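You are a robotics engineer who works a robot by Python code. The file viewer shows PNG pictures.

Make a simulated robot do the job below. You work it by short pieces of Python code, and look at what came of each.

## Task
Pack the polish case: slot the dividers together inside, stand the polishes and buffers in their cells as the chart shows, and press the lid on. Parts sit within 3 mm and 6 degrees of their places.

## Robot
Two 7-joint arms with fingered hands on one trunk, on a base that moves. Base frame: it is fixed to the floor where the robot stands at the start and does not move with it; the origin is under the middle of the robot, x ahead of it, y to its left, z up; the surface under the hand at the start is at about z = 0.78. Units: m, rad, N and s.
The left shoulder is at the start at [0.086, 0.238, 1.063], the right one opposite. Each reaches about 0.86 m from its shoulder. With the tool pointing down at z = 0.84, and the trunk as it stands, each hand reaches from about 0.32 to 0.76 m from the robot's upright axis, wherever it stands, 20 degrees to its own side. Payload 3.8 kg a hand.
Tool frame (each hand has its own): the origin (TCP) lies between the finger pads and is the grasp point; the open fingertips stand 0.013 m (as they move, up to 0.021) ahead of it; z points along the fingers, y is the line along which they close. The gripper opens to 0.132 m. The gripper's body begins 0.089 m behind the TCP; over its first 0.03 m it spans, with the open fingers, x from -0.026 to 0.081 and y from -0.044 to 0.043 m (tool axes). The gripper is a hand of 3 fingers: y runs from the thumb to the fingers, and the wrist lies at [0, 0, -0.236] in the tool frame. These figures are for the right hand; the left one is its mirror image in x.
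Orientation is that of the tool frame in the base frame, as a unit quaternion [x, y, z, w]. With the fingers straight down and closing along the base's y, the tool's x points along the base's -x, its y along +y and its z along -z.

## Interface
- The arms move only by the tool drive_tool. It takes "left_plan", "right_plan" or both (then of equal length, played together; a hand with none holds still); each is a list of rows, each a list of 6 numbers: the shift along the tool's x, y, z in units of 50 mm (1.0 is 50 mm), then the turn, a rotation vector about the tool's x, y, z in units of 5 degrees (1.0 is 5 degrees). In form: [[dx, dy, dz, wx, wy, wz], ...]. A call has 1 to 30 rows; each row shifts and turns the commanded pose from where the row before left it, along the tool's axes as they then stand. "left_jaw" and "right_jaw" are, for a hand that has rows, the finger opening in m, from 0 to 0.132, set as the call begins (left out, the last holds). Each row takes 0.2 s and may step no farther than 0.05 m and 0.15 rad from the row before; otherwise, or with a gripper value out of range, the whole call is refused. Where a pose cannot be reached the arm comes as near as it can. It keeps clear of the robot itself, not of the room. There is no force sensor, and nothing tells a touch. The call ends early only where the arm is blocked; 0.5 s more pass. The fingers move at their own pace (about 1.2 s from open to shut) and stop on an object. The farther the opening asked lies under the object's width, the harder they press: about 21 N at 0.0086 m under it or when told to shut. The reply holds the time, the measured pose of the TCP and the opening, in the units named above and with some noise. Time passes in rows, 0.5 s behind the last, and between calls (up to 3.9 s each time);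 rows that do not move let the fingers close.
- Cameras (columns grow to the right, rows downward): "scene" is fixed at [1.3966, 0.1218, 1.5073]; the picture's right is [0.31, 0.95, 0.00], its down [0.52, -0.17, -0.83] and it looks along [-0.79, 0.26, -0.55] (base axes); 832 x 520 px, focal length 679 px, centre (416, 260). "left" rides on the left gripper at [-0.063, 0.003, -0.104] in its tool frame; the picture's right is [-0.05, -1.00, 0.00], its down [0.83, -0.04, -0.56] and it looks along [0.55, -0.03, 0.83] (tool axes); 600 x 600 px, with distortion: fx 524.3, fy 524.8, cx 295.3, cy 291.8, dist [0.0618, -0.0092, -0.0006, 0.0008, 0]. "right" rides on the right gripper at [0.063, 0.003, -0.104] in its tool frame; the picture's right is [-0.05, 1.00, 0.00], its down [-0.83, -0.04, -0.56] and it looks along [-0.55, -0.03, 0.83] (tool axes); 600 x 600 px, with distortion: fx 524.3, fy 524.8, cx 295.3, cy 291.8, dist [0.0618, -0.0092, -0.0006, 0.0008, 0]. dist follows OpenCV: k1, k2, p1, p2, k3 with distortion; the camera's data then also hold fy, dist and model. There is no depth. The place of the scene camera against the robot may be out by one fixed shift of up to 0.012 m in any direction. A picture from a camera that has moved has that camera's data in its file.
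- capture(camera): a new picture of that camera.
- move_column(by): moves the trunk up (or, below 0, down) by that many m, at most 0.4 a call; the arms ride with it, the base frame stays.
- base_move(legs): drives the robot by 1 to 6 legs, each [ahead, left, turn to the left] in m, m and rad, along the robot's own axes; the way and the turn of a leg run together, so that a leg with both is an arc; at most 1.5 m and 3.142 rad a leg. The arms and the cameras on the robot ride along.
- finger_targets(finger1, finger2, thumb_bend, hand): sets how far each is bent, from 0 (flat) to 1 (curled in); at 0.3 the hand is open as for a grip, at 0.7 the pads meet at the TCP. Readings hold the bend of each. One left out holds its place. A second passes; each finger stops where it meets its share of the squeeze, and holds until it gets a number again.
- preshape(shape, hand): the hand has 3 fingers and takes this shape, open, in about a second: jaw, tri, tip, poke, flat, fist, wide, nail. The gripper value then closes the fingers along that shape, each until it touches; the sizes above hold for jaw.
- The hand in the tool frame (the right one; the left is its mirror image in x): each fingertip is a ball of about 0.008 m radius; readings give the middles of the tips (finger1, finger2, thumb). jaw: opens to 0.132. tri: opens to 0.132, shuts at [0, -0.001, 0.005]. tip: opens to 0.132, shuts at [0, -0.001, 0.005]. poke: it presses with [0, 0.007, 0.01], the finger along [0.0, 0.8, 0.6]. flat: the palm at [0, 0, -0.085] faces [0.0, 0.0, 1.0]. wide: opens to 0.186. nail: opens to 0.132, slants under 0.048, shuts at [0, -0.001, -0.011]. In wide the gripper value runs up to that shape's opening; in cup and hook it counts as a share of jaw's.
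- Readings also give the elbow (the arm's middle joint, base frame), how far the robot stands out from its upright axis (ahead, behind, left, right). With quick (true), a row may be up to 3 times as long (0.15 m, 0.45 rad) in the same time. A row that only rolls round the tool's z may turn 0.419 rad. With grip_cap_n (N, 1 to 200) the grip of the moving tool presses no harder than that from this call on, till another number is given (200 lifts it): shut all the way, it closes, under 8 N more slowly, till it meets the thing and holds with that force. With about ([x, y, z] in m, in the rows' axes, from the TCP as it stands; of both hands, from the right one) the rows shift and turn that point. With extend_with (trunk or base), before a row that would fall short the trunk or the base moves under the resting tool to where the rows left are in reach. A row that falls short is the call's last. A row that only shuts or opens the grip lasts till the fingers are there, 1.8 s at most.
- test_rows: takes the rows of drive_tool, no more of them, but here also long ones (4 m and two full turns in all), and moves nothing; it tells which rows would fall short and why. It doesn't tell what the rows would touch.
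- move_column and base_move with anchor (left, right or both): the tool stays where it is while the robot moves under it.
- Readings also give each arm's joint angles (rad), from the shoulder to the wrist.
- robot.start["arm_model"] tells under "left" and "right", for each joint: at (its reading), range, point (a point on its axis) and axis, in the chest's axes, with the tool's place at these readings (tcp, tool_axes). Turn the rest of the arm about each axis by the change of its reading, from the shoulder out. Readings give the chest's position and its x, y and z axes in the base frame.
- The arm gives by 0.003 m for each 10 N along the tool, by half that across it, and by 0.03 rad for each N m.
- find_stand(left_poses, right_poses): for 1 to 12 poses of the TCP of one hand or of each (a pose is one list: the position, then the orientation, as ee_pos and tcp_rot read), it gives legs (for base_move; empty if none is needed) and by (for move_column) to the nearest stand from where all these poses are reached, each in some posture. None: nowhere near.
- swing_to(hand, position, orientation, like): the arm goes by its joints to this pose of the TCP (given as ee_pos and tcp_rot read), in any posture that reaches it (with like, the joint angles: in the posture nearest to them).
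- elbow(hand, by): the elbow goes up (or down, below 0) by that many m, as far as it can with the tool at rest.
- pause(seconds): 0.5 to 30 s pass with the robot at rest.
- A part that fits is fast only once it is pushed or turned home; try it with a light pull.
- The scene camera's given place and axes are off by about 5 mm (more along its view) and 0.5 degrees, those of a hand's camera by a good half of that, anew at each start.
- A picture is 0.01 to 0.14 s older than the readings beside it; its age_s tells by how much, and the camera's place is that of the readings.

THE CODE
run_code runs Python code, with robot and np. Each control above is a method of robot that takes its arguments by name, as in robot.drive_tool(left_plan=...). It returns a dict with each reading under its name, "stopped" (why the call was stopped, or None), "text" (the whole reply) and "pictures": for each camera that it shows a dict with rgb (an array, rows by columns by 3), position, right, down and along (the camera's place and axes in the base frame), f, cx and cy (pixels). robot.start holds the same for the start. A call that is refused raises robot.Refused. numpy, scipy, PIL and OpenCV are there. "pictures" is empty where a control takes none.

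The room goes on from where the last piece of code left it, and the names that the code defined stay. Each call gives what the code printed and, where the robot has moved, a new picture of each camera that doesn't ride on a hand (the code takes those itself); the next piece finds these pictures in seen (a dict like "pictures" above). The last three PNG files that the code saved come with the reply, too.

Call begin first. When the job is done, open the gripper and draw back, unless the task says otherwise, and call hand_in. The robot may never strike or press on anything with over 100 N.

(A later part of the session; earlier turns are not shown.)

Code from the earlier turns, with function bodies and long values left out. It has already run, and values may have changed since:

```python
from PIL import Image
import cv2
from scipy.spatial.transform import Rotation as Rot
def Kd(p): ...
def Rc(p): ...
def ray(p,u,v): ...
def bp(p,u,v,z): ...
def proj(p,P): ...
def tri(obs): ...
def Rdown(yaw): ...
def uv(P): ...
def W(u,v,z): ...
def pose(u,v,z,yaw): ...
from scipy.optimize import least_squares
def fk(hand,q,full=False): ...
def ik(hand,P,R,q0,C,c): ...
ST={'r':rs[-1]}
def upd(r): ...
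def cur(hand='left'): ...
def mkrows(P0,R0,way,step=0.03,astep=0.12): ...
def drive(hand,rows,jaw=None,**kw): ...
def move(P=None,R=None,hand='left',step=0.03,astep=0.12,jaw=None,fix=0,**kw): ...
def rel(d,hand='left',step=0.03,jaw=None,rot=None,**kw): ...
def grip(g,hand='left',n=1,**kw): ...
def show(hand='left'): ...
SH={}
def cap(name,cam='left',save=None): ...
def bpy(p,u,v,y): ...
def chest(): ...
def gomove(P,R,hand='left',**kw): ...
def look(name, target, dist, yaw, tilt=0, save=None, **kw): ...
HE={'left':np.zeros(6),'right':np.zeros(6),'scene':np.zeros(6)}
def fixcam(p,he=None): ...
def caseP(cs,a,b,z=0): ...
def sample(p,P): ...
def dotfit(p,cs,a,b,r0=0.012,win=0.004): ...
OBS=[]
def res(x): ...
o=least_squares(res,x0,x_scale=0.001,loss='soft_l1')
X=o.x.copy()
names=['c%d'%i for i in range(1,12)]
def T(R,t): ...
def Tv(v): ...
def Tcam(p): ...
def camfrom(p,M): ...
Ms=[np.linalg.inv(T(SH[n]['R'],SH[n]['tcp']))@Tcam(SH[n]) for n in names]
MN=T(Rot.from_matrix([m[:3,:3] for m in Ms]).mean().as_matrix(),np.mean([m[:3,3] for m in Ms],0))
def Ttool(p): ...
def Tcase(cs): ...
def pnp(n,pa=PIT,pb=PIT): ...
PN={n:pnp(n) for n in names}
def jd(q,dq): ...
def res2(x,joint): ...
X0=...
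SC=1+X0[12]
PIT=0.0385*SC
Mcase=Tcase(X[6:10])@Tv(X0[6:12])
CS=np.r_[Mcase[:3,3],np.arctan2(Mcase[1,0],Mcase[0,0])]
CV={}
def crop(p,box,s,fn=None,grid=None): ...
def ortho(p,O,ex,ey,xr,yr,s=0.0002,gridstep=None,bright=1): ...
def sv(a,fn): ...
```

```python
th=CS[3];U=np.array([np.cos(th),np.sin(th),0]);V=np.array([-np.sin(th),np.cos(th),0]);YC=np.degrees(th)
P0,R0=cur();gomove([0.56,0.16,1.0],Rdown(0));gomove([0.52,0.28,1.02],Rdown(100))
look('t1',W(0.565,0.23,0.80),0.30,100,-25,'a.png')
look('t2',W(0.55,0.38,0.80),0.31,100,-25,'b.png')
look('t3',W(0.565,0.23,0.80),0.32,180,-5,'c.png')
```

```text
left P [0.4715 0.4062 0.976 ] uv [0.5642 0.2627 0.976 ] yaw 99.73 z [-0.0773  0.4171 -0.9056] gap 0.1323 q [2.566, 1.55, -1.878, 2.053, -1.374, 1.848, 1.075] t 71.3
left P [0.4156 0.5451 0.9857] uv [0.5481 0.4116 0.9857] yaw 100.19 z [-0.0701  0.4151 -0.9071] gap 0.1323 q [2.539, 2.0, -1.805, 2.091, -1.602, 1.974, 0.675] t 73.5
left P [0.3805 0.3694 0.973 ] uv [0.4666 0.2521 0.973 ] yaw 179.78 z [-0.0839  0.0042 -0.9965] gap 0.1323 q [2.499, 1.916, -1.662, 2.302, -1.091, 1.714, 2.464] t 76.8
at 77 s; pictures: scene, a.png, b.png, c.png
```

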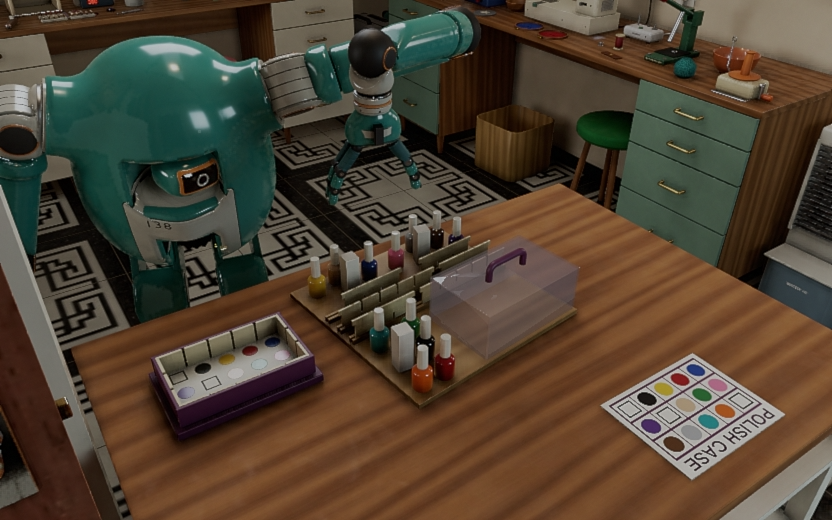

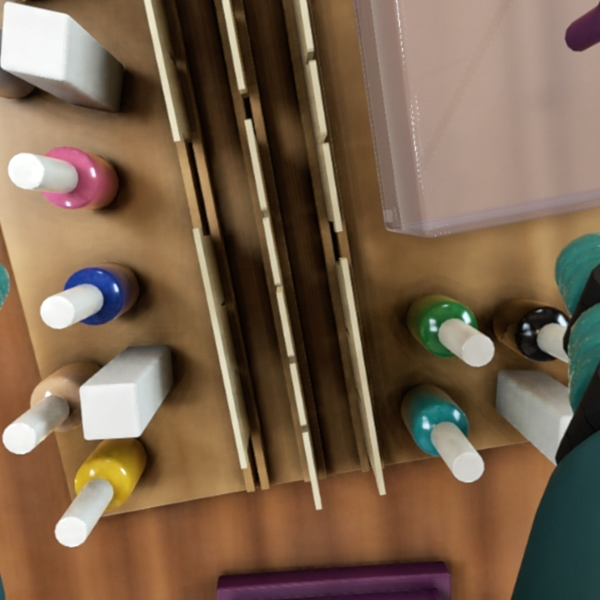

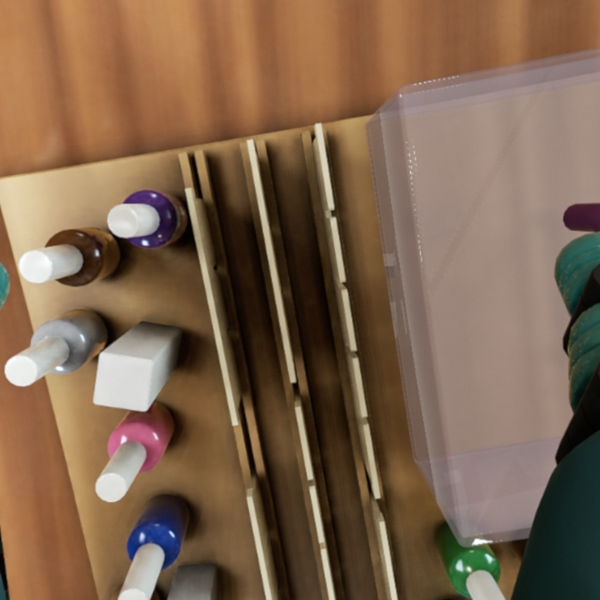

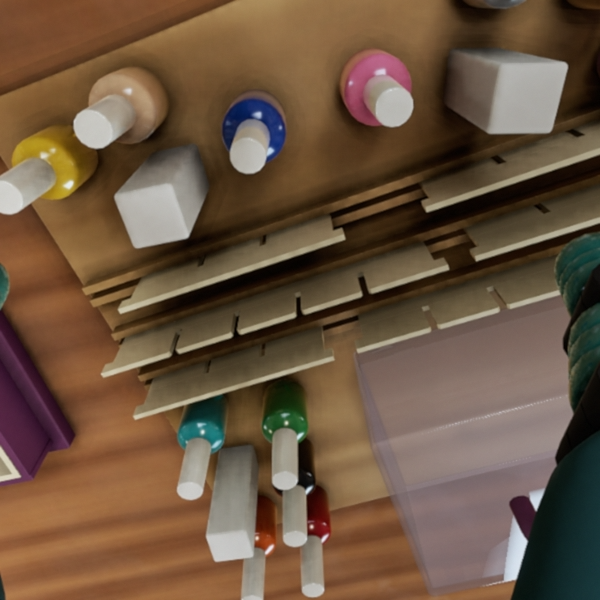

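```python
look('t4',W(0.545,0.40,0.80),0.32,195,-5,'a.png')
look('t5',W(0.56,0.22,0.80),0.32,22,5,'b.png')
look('t6',W(0.54,0.39,0.80),0.32,22,-8,'c.png')
```

```text
left P [0.3206 0.4999 0.9699] uv [0.4444 0.3939 0.9699] yaw -164.69 z [-0.0881 -0.0199 -0.9959] gap 0.1323 q [2.306, 2.339, -1.52, 2.204, -1.18, 1.861, 2.231] t 78.7
left P [0.5947 0.4184 0.9533] uv [0.686  0.241  0.9533] yaw 21.70 z [-0.0794 -0.0315 -0.9963] gap 0.1323 q [2.164, 1.452, -1.534, 1.403, -1.234, 1.686, -0.771] t 84.8
left P [0.4952 0.5616 0.9768] uv [0.6292 0.4058 0.9768] yaw 22.21 z [ 0.1289  0.0476 -0.9905] gap 0.1323 q [2.115, 1.99, -1.463, 1.73, -1.356, 1.59, -0.972] t 86.9
at 87 s; pictures: scene, a.png, b.png, c.png
```

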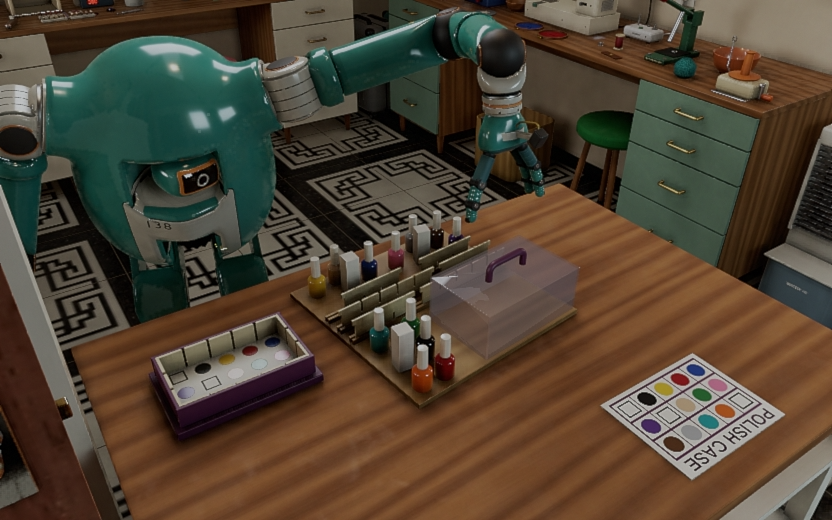

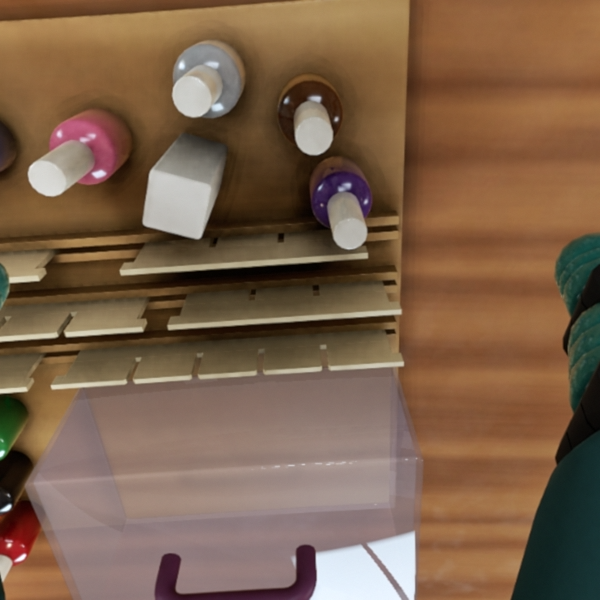

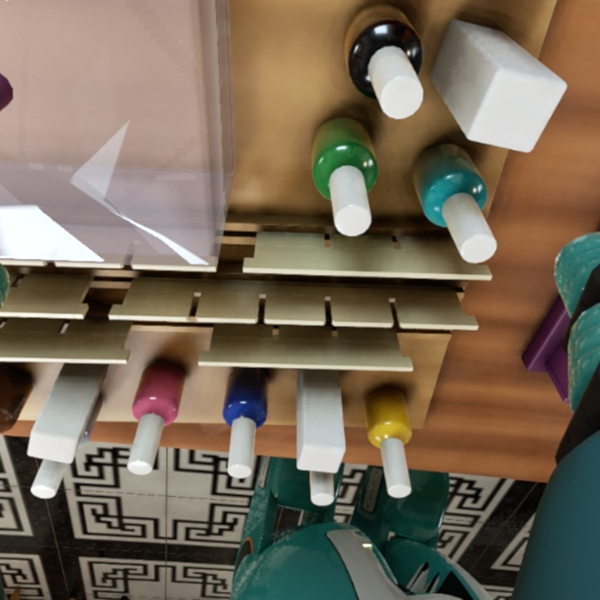

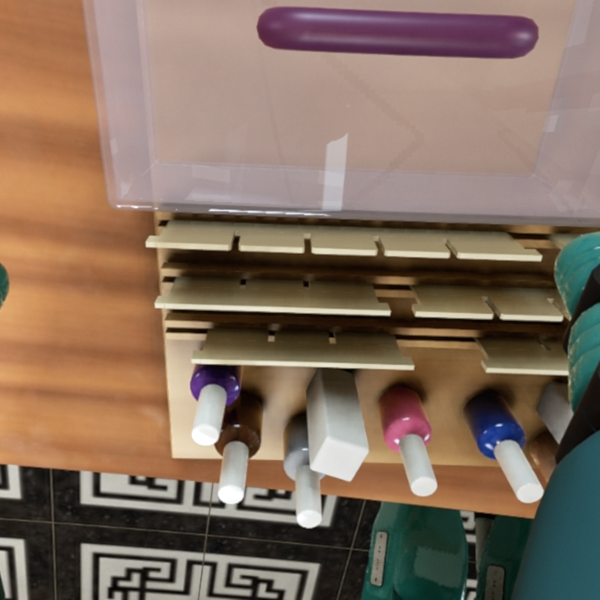

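```python
def F(n): return fixcam(SH[n])
def TR(*obs,pr=True,name=''):
    Xp,e=tri([(F(n),u,v) for n,u,v in obs])
    if pr: print(name,Xp,'uv',uv(Xp),'err',np.round([np.linalg.norm(x) for x in e],1))
    return Xp
D={}
D['L1']=(TR(('t1',319,509),('t3',102,376),('t5',478,328),name='L1a'),TR(('t1',248,120),('t3',448,269),('t5',109,319),('t2',297,401),('t4',146,330),('t6',412,315),name='L1b'))
D['L2']=(TR(('t1',338,231),('t2',379,499),('t4',52,387),('t6',542,259),('t3',357,351),name='L2a'),TR(('t2',319,123),('t4',403,364),('t6',146,245),name='L2b'))
D['S1']=(TR(('t1',245,468),('t3',119,311),('t5',412,369),name='S1a'),TR(('t1',196,229),('t3',345,238),('t5',199,364),('t2',250,489),('t6',481,371),name='S1b'))
D['S2']=(TR(('t1',177,141),('t2',236,425),('t3',426,210),('t4',120,273),('t6',414,368),name='S2a'),TR(('t2',189,188),('t4',367,257),('t6',192,361),name='S2b'))
D['S3']=(TR(('t1',243,94),('t2',294,382),('t3',475,259),('t4',168,328),('t6',390,314),name='S3a'),TR(('t2',250,140),('t4',401,313),('t6',155,306),name='S3b'))
D['S4']=(TR(('t1',383,494),('t3',134,417),('t5',492,278),name='S4a'),TR(('t1',343,258),('t3',333,360),('t5',243,271),name='S4b'))
for k,(a,b) in D.items():
    d=b-a;print(k,'len',np.linalg.norm(d),'yaw',np.degrees(np.arctan2(-d[0],d[1])),'mid',(a+b)/2)
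CAP={}
CAP['yellow']=TR(('t1',70,532),('t3',7,199),('t5',399,490),name='yellow')
CAP['beige']=TR(('t1',20,438),('t3',94,129),('t5',322,498),name='beige')
CAP['blue']=TR(('t1',58,312),('t3',248,156),('t5',240,470),('t6',529,492),name='blue')
CAP['pink']=TR(('t1',27,171),('t2',111,486),('t3',394,107),('t4',47,177),('t5',140,466),('t6',423,486),name='pink')
CAP['grey']=TR(('t2',22,370),('t4',192,97),('t5',44,490),('t6',309,519),name='grey')
CAP['brown']=TR(('t2',36,266),('t4',314,136),('t6',231,494),name='brown')
CAP['purple']=TR(('t2',124,221),('t4',350,233),('t6',205,434),name='purple')
CAP['teal']=TR(('t1',468,467),('t3',190,490),('t5',477,246),name='teal')
CAP['green']=TR(('t1',477,350),('t3',285,480),('t5',352,219),name='green')
CAP['black']=TR(('t3',295,538),('t5',402,99),name='black')
TR(('t1',104,515),('t5',427,427),name='tray corner');TR(('t1',253,491),('t3',84,289),name='rail1 end top')
TR(('t1',437,236),('t5',216,265),('t2',460,543),('t4',27,483),name='lid corner');TR(('t2',402,86),('t4',422,459),('t6',107,208),name='lid corner2')
crop(SH['t5'],(180,200,510,400),4,'a.png');crop(SH['t6'],(130,190,460,390),4,'b.png')
```

```text
L1a [0.5227 0.2692 0.8355] uv [0.5761 0.117  0.8355] err [2.2 2.9 1.1]
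L1b [0.444  0.4593 0.8356] uv [0.5521 0.3213 0.8356] err [4.3 2.3 2.3 3.5 1.3 1.5]
L2a [0.4994 0.4161 0.8365] uv [0.5937 0.2647 0.8365] err [2.2 2.8 1.7 2.4 3.4]
L2b [0.4221 0.6053 0.8355] uv [0.5707 0.4677 0.8355] err [1.7 0.7 1.2]
S1a [0.4786 0.2836 0.8349] uv [0.5376 0.1429 0.8349] err [2.7 2.9 0.3]
S1b [0.4291 0.4032 0.8348] uv [0.5225 0.2714 0.8348] err [4.7 3.  2.5 4.7 2.9]
S2a [0.4133 0.4412 0.8365] uv [0.5177 0.3123 0.8365] err [2.1 1.8 4.1 1.3 1.3]
S2b [0.365  0.5597 0.8358] uv [0.5034 0.4394 0.8358] err [1.3 0.4 1.1]
S3a [0.4391 0.4709 0.8358] uv [0.5506 0.3338 0.8358] err [5.8 1.8 4.7 0.7 1.1]
S3b [0.3904 0.5898 0.8361] uv [0.536  0.4615 0.8361] err [0.9 0.4 0.6]
S4a [0.5543 0.2843 0.8351] uv [0.6107 0.1229 0.8351] err [1.9 3.1 1.7]
S4b [0.505  0.4034 0.8363] uv [0.5957 0.2509 0.8363] err [2.  2.2 1.4]
L1 len 0.20576144300971755 yaw 22.480404693048172 mid [0.4833 0.3642 0.8356]
L2 len 0.2043435907949412 yaw 22.24784886198088 mid [0.4607 0.5107 0.836 ]
S1 len 0.12944145876800361 yaw 22.483252436774002 mid [0.4538 0.3434 0.8349]
S2 len 0.12793686893770162 yaw 22.174094113097716 mid [0.3891 0.5005 0.8361]
S3 len 0.12854246917735906 yaw 22.28780361730448 mid [0.4147 0.5304 0.8359]
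S4 len 0.12891777677489116 yaw 22.458824748833774 mid [0.5297 0.3438 0.8357]
yellow [0.4053 0.2543 0.8671] uv [0.4592 0.1346 0.8671] err [5.  5.5 1. ]
beige [0.3749 0.2943 0.8663] uv [0.4408 0.1813 0.8663] err [3.4 4.4 0.4]
blue [0.3825 0.3552 0.8668] uv [0.4646 0.2379 0.8668] err [2.5 4.4 1.1 1.3]
pink [0.3608 0.4122 0.8665] uv [0.4593 0.2986 0.8665] err [1.9 1.1 5.2 2.6 1.4 1.3]
grey [0.3111 0.4608 0.8665] uv [0.4247 0.3589 0.8665] err [1.1 0.6 1.4 2.1]
brown [0.3101 0.5101 0.8666] uv [0.4371 0.4066 0.8666] err [1.2 0.5 0.9]
purple [0.3446 0.5391 0.8661] uv [0.4782 0.4251 0.8661] err [0.8 0.4 0.4]
teal [0.5806 0.3224 0.8659] uv [0.6464 0.1525 0.8659] err [3.5 2.5 0.8]
green [0.5704 0.3778 0.8661] uv [0.6516 0.2085 0.8661] err [3.  2.8 1.3]
black [0.6206 0.3863 0.8668] uv [0.7022 0.2031 0.8668] err [2.2 3.7]
tray corner [0.4044 0.2193 0.8049] uv [0.4488 0.1011 0.8049] err [3.8 2.9]
rail1 end top [0.4873 0.2508 0.7965] uv [0.5371 0.1089 0.7965] err [3.2 3.1]
lid corner [0.5334 0.4223 0.8754] uv [0.6281 0.2614 0.8754] err [6.6 2.5 3.  2.1]
lid corner2 [0.4508 0.6203 0.8773] uv [0.6024 0.4744 0.8773] err [2.9 1.5 1.7]
at 87 s; pictures: a.png, b.png
```

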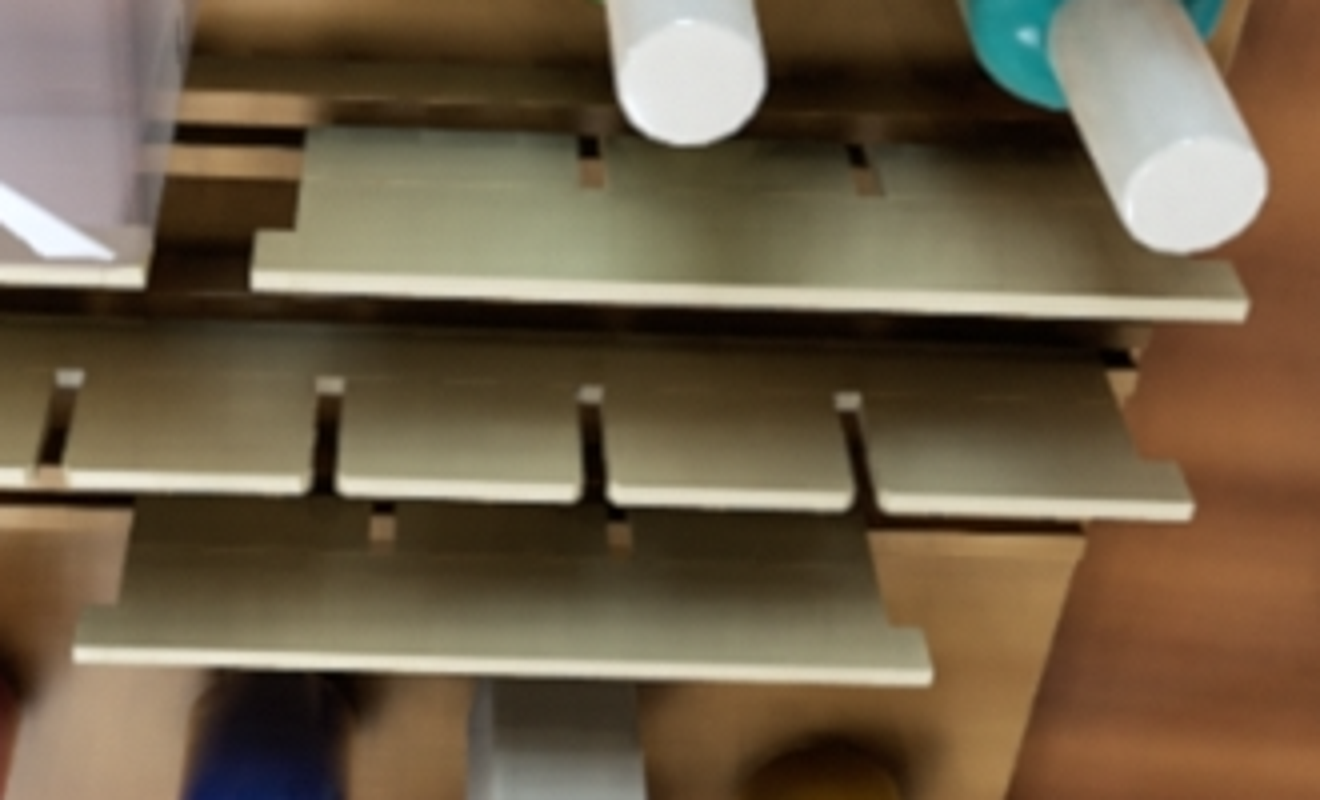

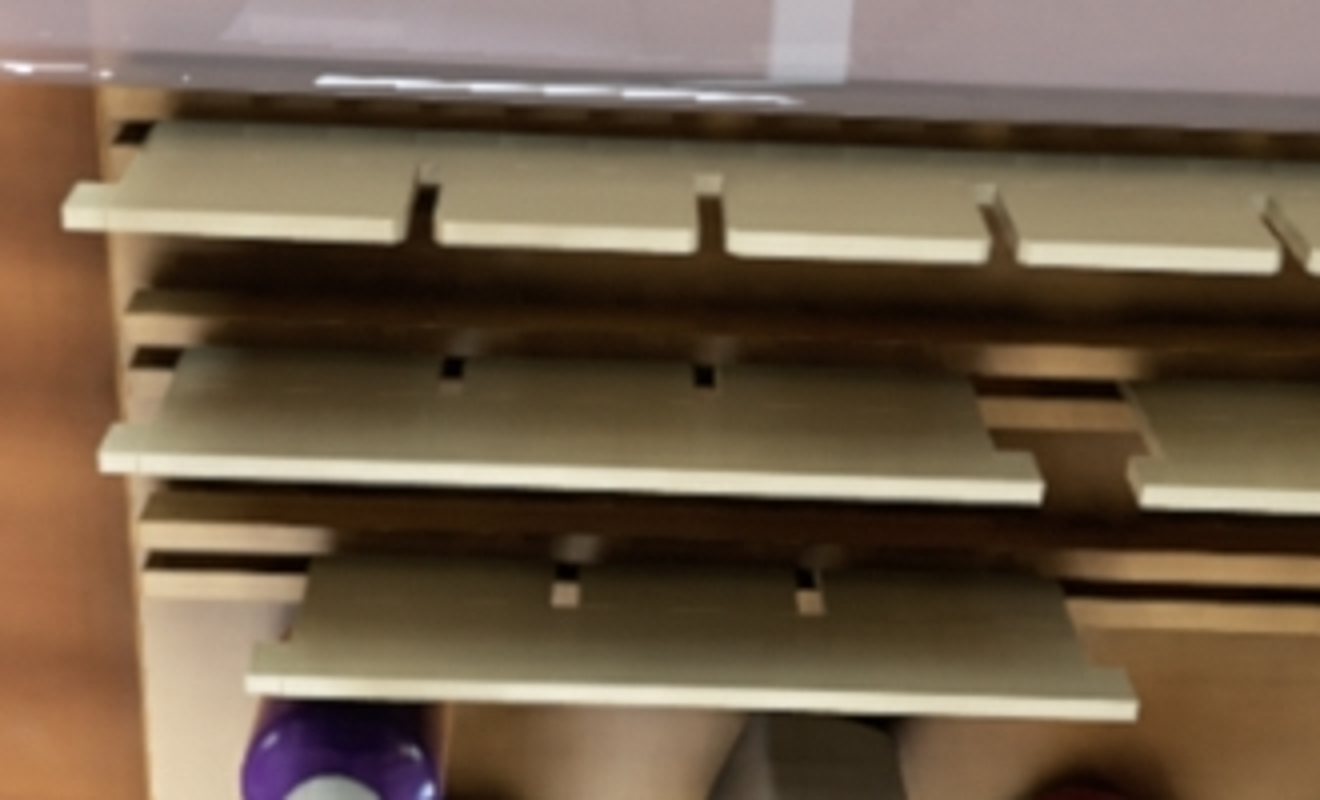

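```python
gomove([0.66,0.36,1.04],Rdown(-18))
ims=[];ims2=[]
def handshot(tag):
    upd(robot.pause(seconds=0.7))
    p=cap('hs_'+tag,'scene');P,R=cur();u,v=proj(p,P+[0,0,0.06])[0].astype(int)
    ims.append(np.array(crop(p,(u-65,v-75,u+65,v+75),3)));ims2.append(cv2.resize(cap('hl_'+tag)['rgb'],(390,390)))
    print(tag,ST['r']['left_finger_gap'],ST['r']['left_bend'],ST['r']['left_fingertips'])
grip(0.02,n=4);handshot('jaw20')
grip(0.003,n=3);handshot('jaw3')
upd(robot.preshape(shape='tip',hand='left'));grip(0.02,n=4);handshot('tip20')
upd(robot.preshape(shape='nail',hand='left'));grip(0.02,n=4);handshot('nail20')
sv(np.vstack([np.hstack(ims),np.hstack(ims2)]),'a.png')
```

```text
jaw20 0.0201 [0.64, 0.64, 0.64] [[-0.0121, 0.0183, 0.0046], [0.012, 0.0184, 0.0057], [0.0002, -0.0188, 0.0037]]
jaw3 0.0022 [0.69, 0.69, 0.7] [[-0.0127, 0.0096, 0.0051], [0.0126, 0.009, 0.0052], [0.0001, -0.0106, 0.0038]]
tip20 0.0198 [0.64, 0.64, 0.64] [[-0.0127, 0.017, 0.0051], [0.0121, 0.0171, 0.0047], [-0.0003, -0.0185, 0.0033]]
nail20 0.0197 [0.7, 0.7, 0.53] [[-0.0124, 0.0186, -0.0112], [0.012, 0.018, -0.011], [0.0001, -0.0187, -0.012]]
at 105 s; pictures: scene, a.png
```

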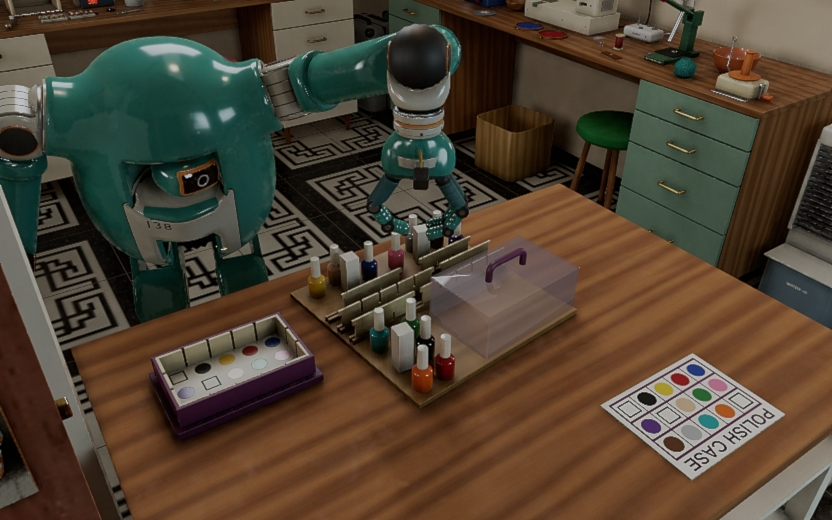

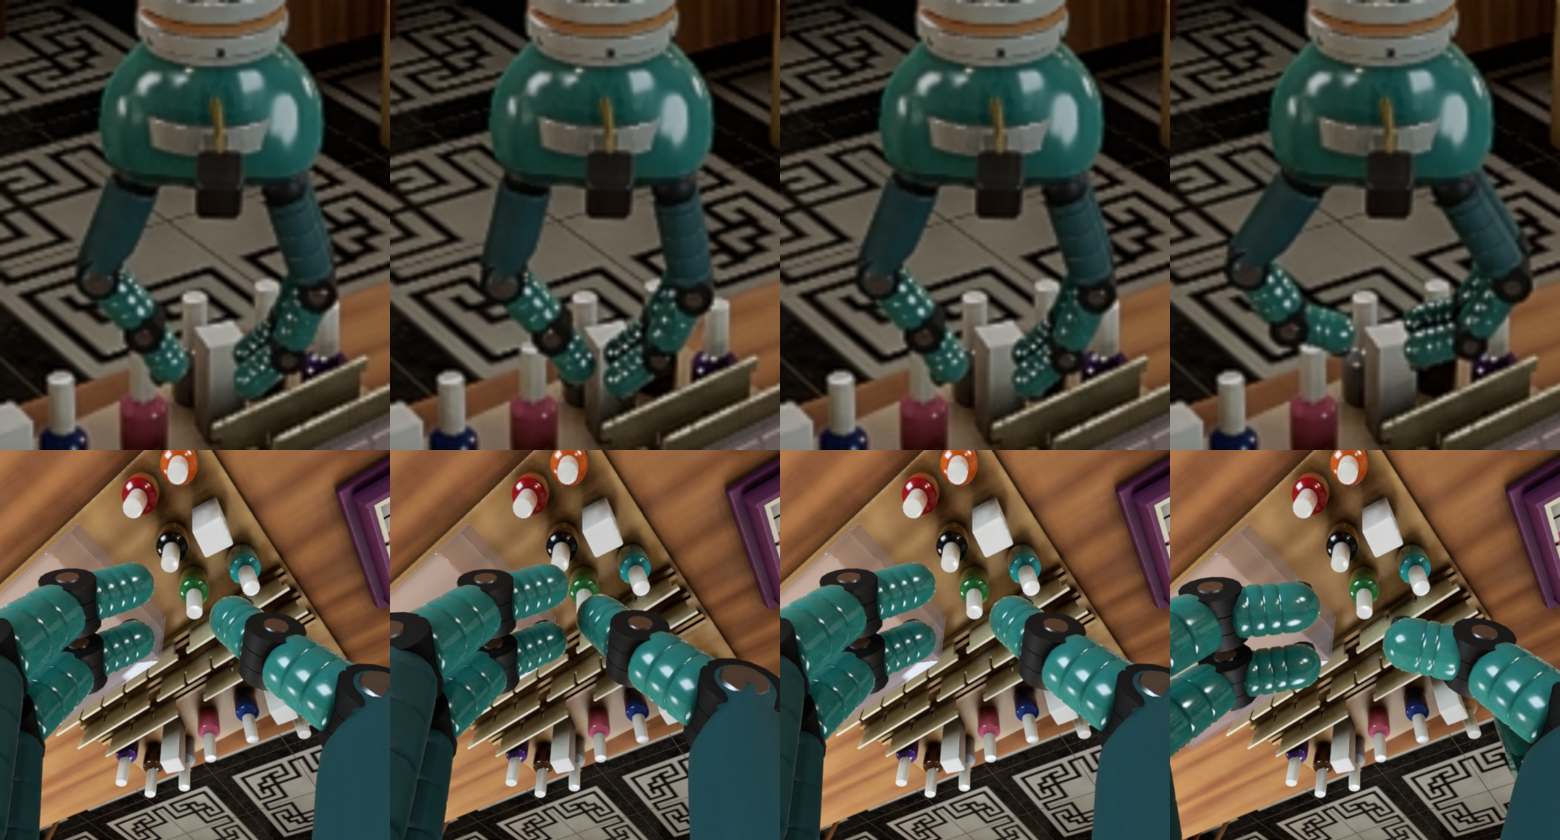

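```python
upd(robot.preshape(shape='jaw',hand='left'))
out=[]
for g in (0.04,0.025,0.012):
    grip(g,n=5);p=cap('hj%d'%round(g*1000));print(ST['r']['left_finger_gap'],ST['r']['left_fingertips'])
    q=fixcam(p);M=Ttool(p);img=p['rgb'].copy()
    for t in p['tips']:
        Pw=(M@np.r_[t,1])[:3];u,v=proj(q,Pw)[0];rad=0.008*524/((Pw-q['position'])@q['along'])
        cv2.circle(img,(int(round(u)),int(round(v))),int(round(rad)),(255,255,0),1)
    out.append(img)
sv(np.hstack(out),'a.png')
```

```text
0.0409 [[-0.0116, 0.0282, 0.0053], [0.0127, 0.0282, 0.0046], [-0.0008, -0.0294, 0.004]]
0.0238 [[-0.0122, 0.0211, 0.0066], [0.012, 0.0206, 0.0063], [0.0, -0.0224, 0.0031]]
0.0123 [[-0.0123, 0.0133, 0.0049], [0.0116, 0.0142, 0.0049], [0.0008, -0.014, 0.0038]]
at 112 s; pictures: scene, a.png
```

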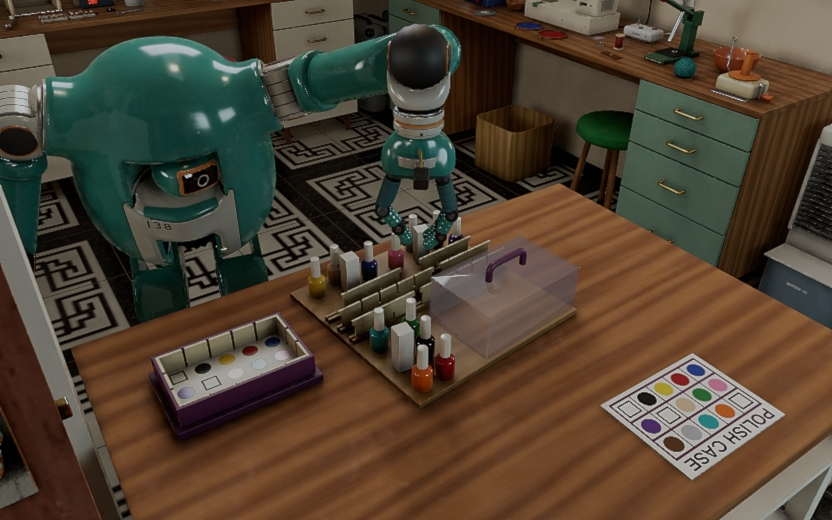

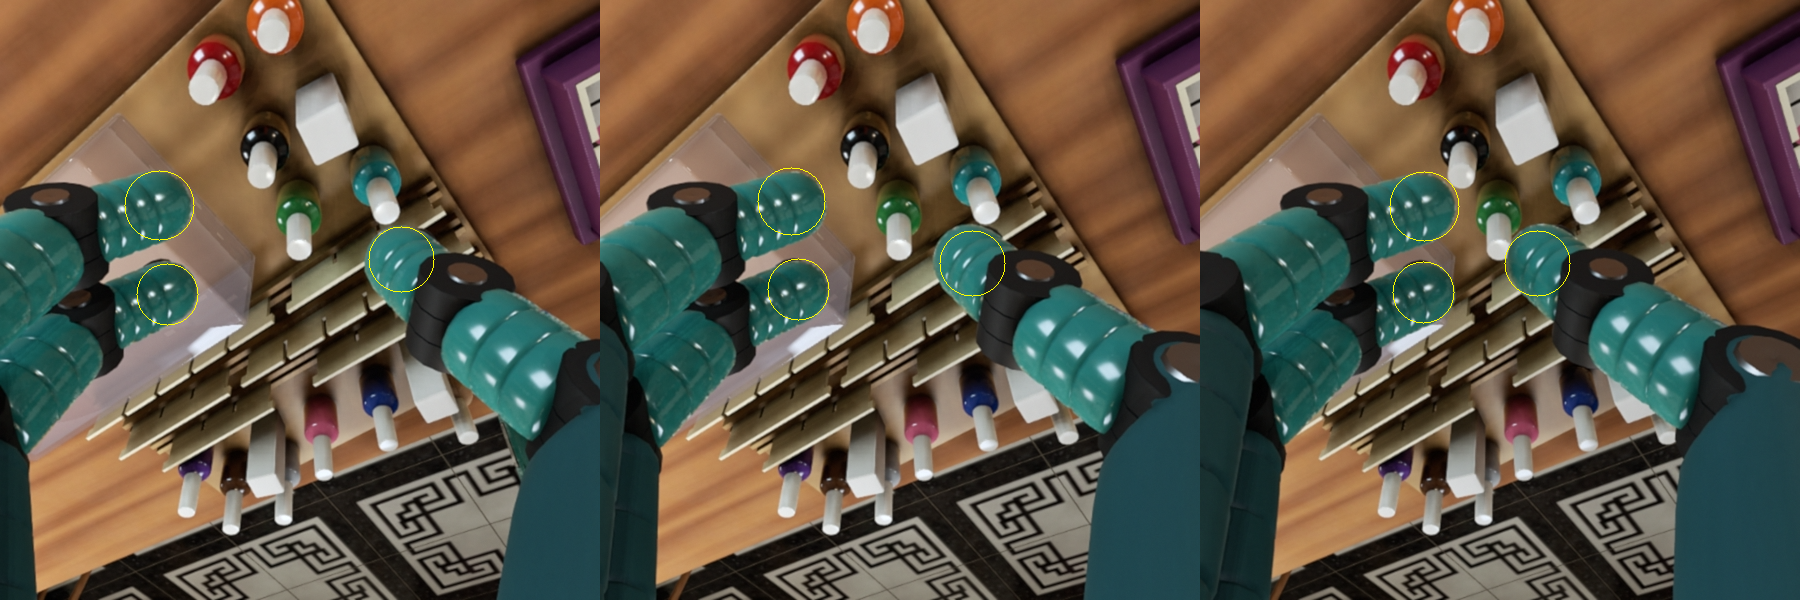

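```python
def toolcam(p):
    return camfrom(p,MN@Tv(HE['left']))
def bpx(p,u,v,x):
    r=ray(p,u,v);o=np.array(p['position']);return o+r*(x-o[0])/r[0]
TCm=toolcam(SH['hj12']);print(TCm['position'])
for g,a,b in [(40,(52,196),(466,273)),(25,(90,195),(434,271)),(12,(124,196),(409,268))]:
    print(g,bpx(TCm,*a,-0.0213),bpx(TCm,*b,-0.0093))
print(bpx(TCm,570,352,-0.0105))
grip(0.132,n=1)
LC=W(0.684,0.378,0.86)
look('l1',LC,0.33,112,-20,'a.png')
look('l2',LC,0.33,190,-5,'b.png')
look('l3',LC+0.1*V,0.36,-40,0,'c.png')
```

```text
[-0.0637 -0.0001 -0.1066]
40 [-0.0213  0.0428 -0.0143] [-0.0093 -0.0378 -0.0155]
25 [-0.0213  0.0363 -0.0129] [-0.0093 -0.0314 -0.0152]
12 [-0.0213  0.0301 -0.0126] [-0.0093 -0.0265 -0.0145]
[-0.0105 -0.0472 -0.0409]
left P [0.5296 0.5975 1.0634] uv [0.6721 0.431  1.0634] yaw 111.96 z [-0.13    0.3111 -0.9415] gap 0.1305 q [2.428, 1.63, -1.651, 1.288, -1.609, 2.021, 0.442] t 118.2
left P [0.4539 0.5236 1.0404] uv [0.5791 0.3805 1.0404] yaw -169.99 z [-0.0894 -0.0098 -0.9959] gap 0.1305 q [2.635, 1.897, -1.794, 1.651, -1.241, 1.967, 2.046] t 121.5
TEST: left hand would fall short: row 12, 13, 14, 15, 16, 17, 18, 19 (row 12: joint 1, 3, 7 at its end (1 is at the shoulder); short by 0.006 m and 0.087 rad; another posture of the arm reaches the last pose; with extend_with the robot looks for a place from which the rows are in reach)
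left fingertips at the last pose, as now bent (base frame): [[0.693, 0.615, 1.05], [0.675, 0.63, 1.05], [0.588, 0.508, 1.051]]
Traceback (most recent call last):
  File "code24", line 14, in <module>
    look('l3',LC+0.1*V,0.36,-40,0,'c.png')
    ~~~~^^^^^^^^^^^^^^^^^^^^^^^^^^^^^^^^^^
  File "code13", line 17, in look
    gomove(P,R,**kw);robot.pause(seconds=0.5) if 0 else None
    ~~~~~~^^^^^^^^^^
  File "code13", line 8, in gomove
    print('TEST:',t); raise RuntimeError('not in reach')
                      ^^^^^^^^^^^^^^^^^^^^^^^^^^^^^^^^^^
RuntimeError: not in reach
at 122 s; pictures: scene, a.png, b.png
```

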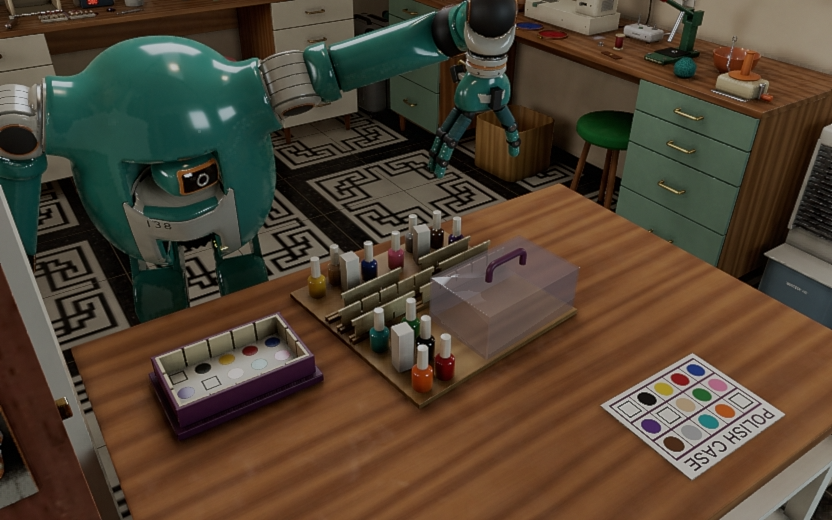

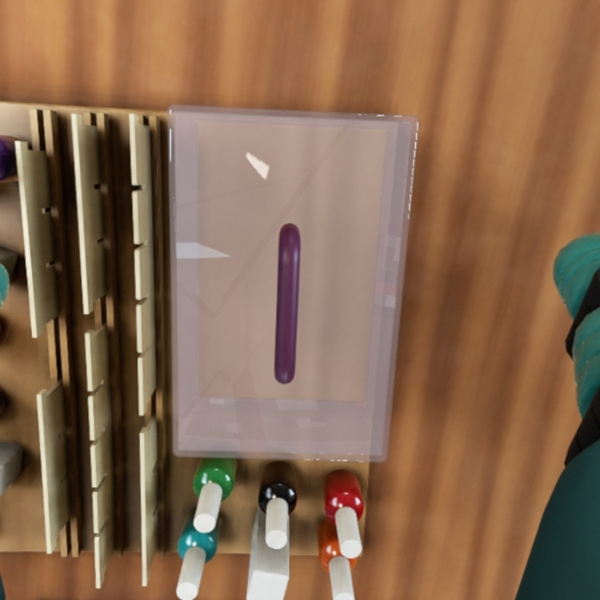

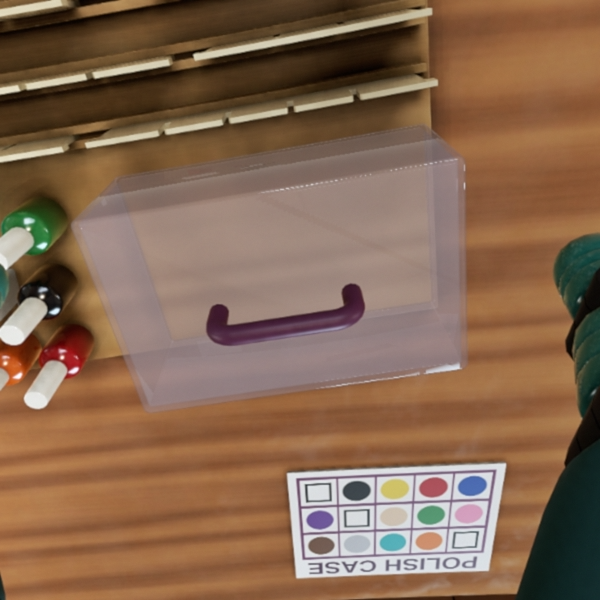

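```python
def yawof(R):
    y=R.apply([0,1,0]);a=np.degrees(np.arctan2(-y[0],y[1]));return (a+110)%360-110
def gomove(P,R=None,hand='left',step=0.03,astep=0.12,fix=0,jaw=None,**kw):
    P0,R0=cur(hand);P=np.array(P,float);R=R0 if R is None else R
    y0,y1=yawof(R0),yawof(R)
    way=[(P,R)]
    if abs(y1-y0)>150: way=[((P0+P)/2,Rdown((y0+y1)/2)),(P,R)]
    for w in way:
        P0,R0=cur(hand)
        rows=mkrows(P0,R0,[w],step,astep)
        if len(rows)<=30:
            t=robot.test_rows(**{hand+'_plan':rows})['text']
            if not t.startswith('every row'):
                print('TEST:',t); raise RuntimeError('not in reach')
        r=move(w[0],w[1],hand,step=step,astep=astep,jaw=jaw,fix=fix if w is way[-1] else 0,**kw)
        if r['stopped']: raise RuntimeError('stopped')
    return r
look('l3',LC,0.30,22,-5,'a.png')
crop(SH['l1'],(140,80,440,480),3,'b.png');crop(SH['l2'],(60,110,480,430),3,'c.png')
```

```text
left P [0.635  0.5871 1.0143] uv [0.7707 0.3924 1.0143] yaw 22.03 z [ 0.075   0.0329 -0.9966] gap 0.1305 q [2.311, 1.417, -1.737, 0.791, -1.299, 1.682, -1.342] t 127.9
at 128 s; pictures: scene, a.png, b.png, c.png
```

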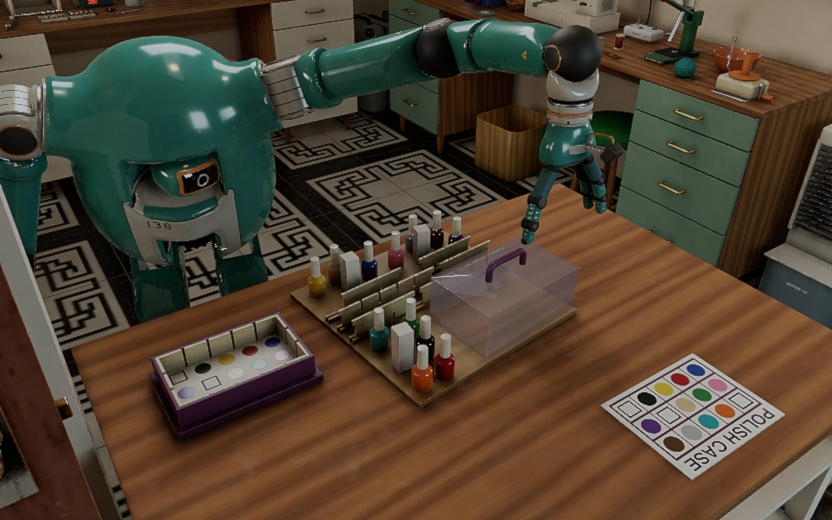

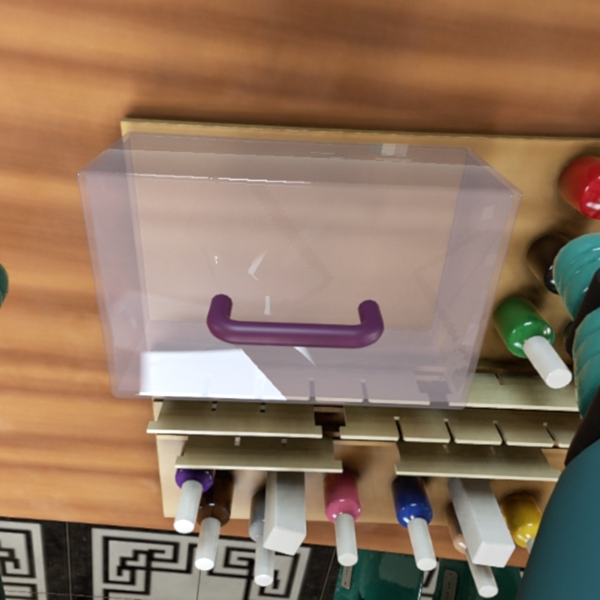

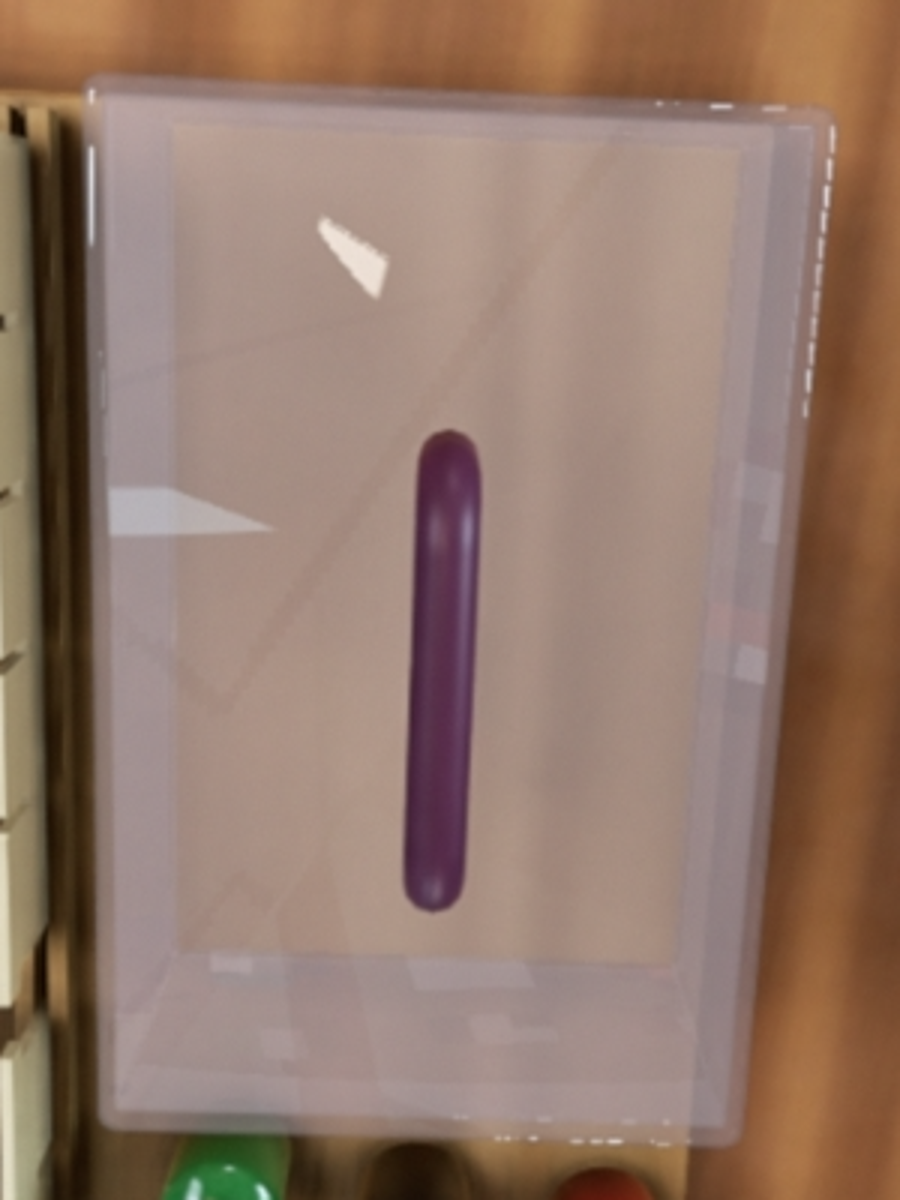

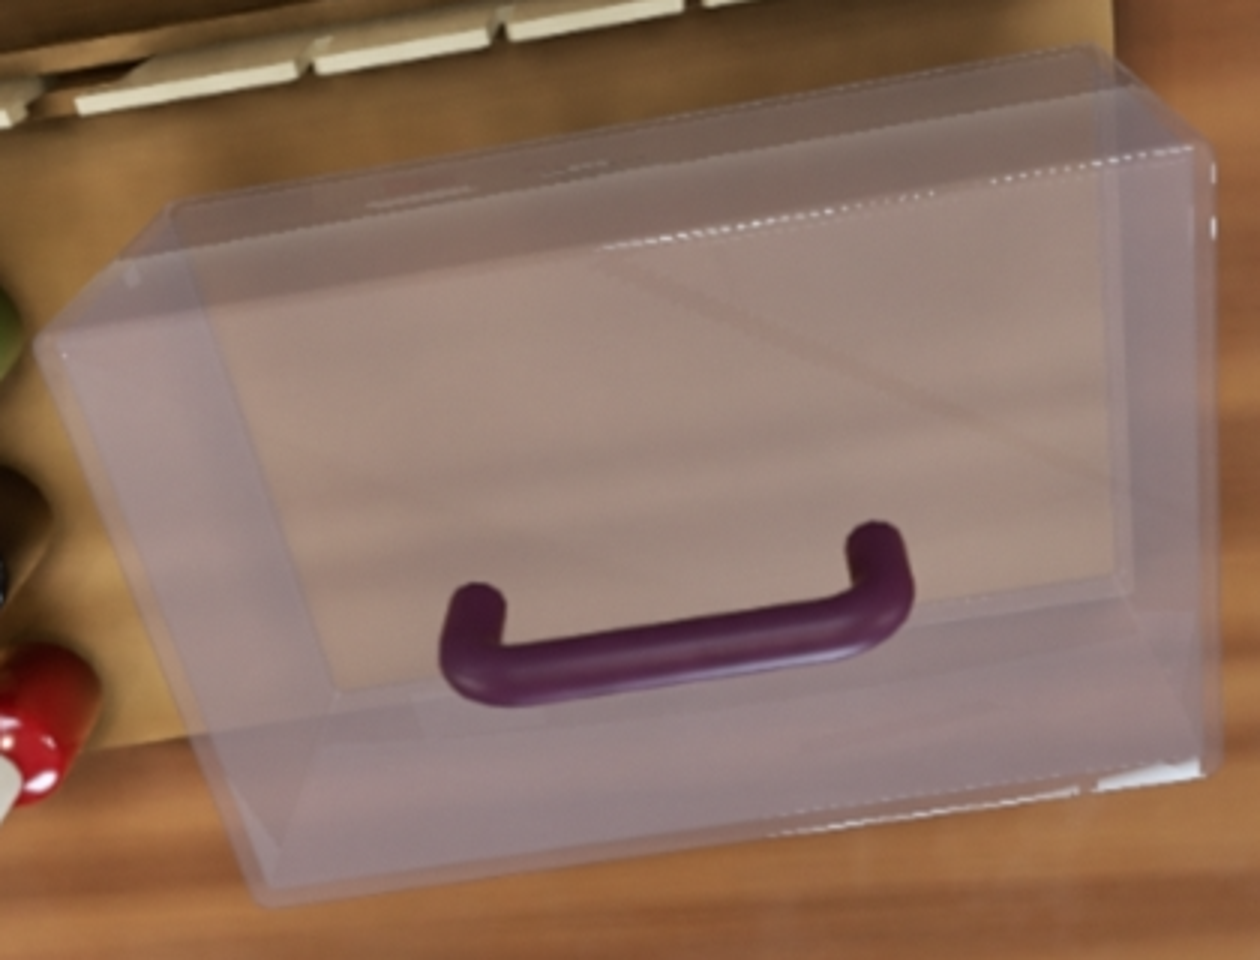

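```python
A=TR(('l1',168,104),('l2',465,157),('l3',112,397),name='near-left')
B_=TR(('l1',419,115),('l2',468,369),('l3',78,172),name='far-left')
C_=TR(('l1',387,462),('l2',145,413),('l3',522,194),name='far-right')
D_=TR(('l1',173,456),('l2',70,223),('l3',466,409),name='near-right')
lc=(A+B_+C_+D_)/4;d=(A-D_+B_-C_)/2;print(lc,np.linalg.norm(d),np.linalg.norm((B_-A+C_-D_)/2),np.degrees(np.arctan2(-d[0],d[1])))
h1=TR(('l2',351,293),('l3',221,304),name='foot left');h2=TR(('l2',219,313),('l3',369,309),name='foot right')
hm=TR(('l2',286,329),('l3',296,335),('l1',287,305),name='bar')
TR(('l2',428,124),('l3',152,316),name='bottom near-left?')
TR(('l2',437,303),('l3',130,134),name='bottom far-left')
CAP['red']=TR(('l1',352,548),('l2',36,399),name='red')
TR(('l1',205,522),('l3',558,378),name='green');TR(('l1',277,537),('l2',10,334),name='black')
P0,R0=cur()
Pp=W(0.575,0.63,0.90)
print(robot.test_rows(left_plan=mkrows(P0,R0,[(np.r_[lc[:2],0.95],Rdown(112)),(Pp+[0,0,.06],Rdown(112)),(Pp,Rdown(112))],0.05,0.15))['text'],Pp)
```

```text
near-left [0.4491 0.6191 0.8754] uv [0.6005 0.4737 0.8754] err [1.8 2.7 1.4]
far-left [0.5772 0.6717 0.8757] uv [0.738  0.4895 0.8757] err [1.6 2.7 3.7]
far-right [0.6584 0.4729 0.8766] uv [0.7622 0.2761 0.8766] err [2.4 2.4 2.1]
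near-right [0.5312 0.4197 0.8755] uv [0.6253 0.2595 0.8755] err [0.8 3.5 2.5]
[0.554  0.5458 0.8758] 0.21523162932333487 0.13815885397738228 22.308945890463445
foot left [0.5383 0.5832 0.877 ] uv [0.6765 0.4149 0.877 ] err [1.3 1.4]
foot right [0.5694 0.5084 0.8766] uv [0.6862 0.3345 0.8766] err [1.9 2.1]
bar [0.5539 0.5473 0.9046] uv [0.6818 0.3761 0.9046] err [1.  5.1 3.7]
bottom near-left? [0.4496 0.6193 0.7841] uv [0.601  0.4737 0.7841] err [5.1 4.6]
bottom far-left [0.576  0.6711 0.7909] uv [0.7368 0.4893 0.7909] err [4.4 5.7]
red [0.6732 0.3972 0.8625] uv [0.7559 0.1992 0.8625] err [2.1 2.2]
green [0.5706 0.3761 0.8674] uv [0.6514 0.2069 0.8674] err [0.5 0.7]
black [0.6221 0.3818 0.8616] uv [0.7025 0.1984 0.8616] err [0.6 0.7]
every row is in reach
left fingertips at the last pose, as now bent (base frame): [[0.309, 0.747, 0.895], [0.318, 0.725, 0.895], [0.452, 0.792, 0.896]] [0.3821 0.7626 0.9   ]
at 128 s; pictures: scene
```

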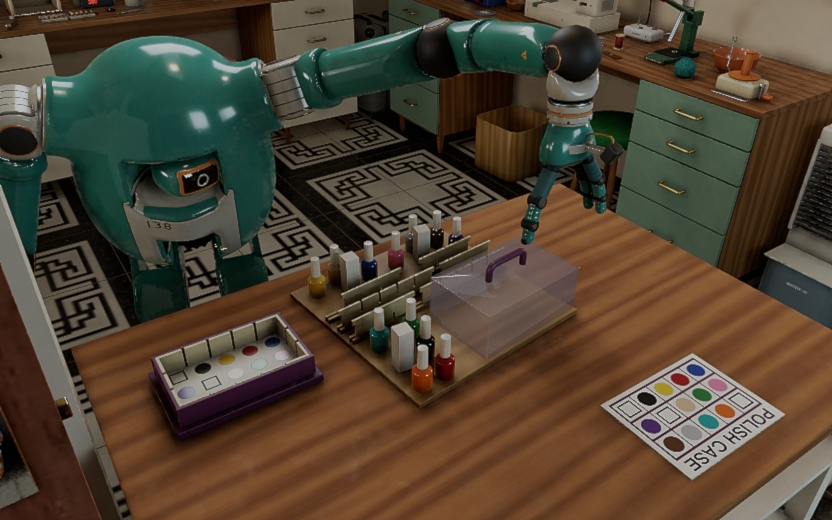

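```python
def mark(p,pts,img=None,col=(255,255,0),r=3):
    img=p['rgb'].copy() if img is None else img
    for u,v in proj(p,pts):
        if abs(u)<2000 and abs(v)<2000: cv2.circle(img,(int(round(u)),int(round(v))),r,col,1)
    return img
LY=22.3;lv=np.array([-np.sin(np.radians(LY)),np.cos(np.radians(LY)),0])
gomove([0.554,0.546,0.99],Rdown(90+LY),jaw=0.04)
gomove([0.554,0.546,0.935],Rdown(90+LY),fix=2);show()
p=cap('lg0');q=fixcam(p)
sv(mark(q,[np.array([0.554,0.546,0.905])+lv*s for s in (-0.04,-0.02,0,0.02,0.04)]+[A,B_,C_,D_]),'a.png')
```

```text
left P [0.5549 0.5468 0.9352] uv [0.6826 0.3754 0.9352] yaw 112.17 z [ 0.0022 -0.0039 -1.    ] gap 0.0396 q [2.34, 1.712, -1.88, 1.428, -1.255, 1.532, 0.525] t 133.2
at 133 s; pictures: scene, a.png
```

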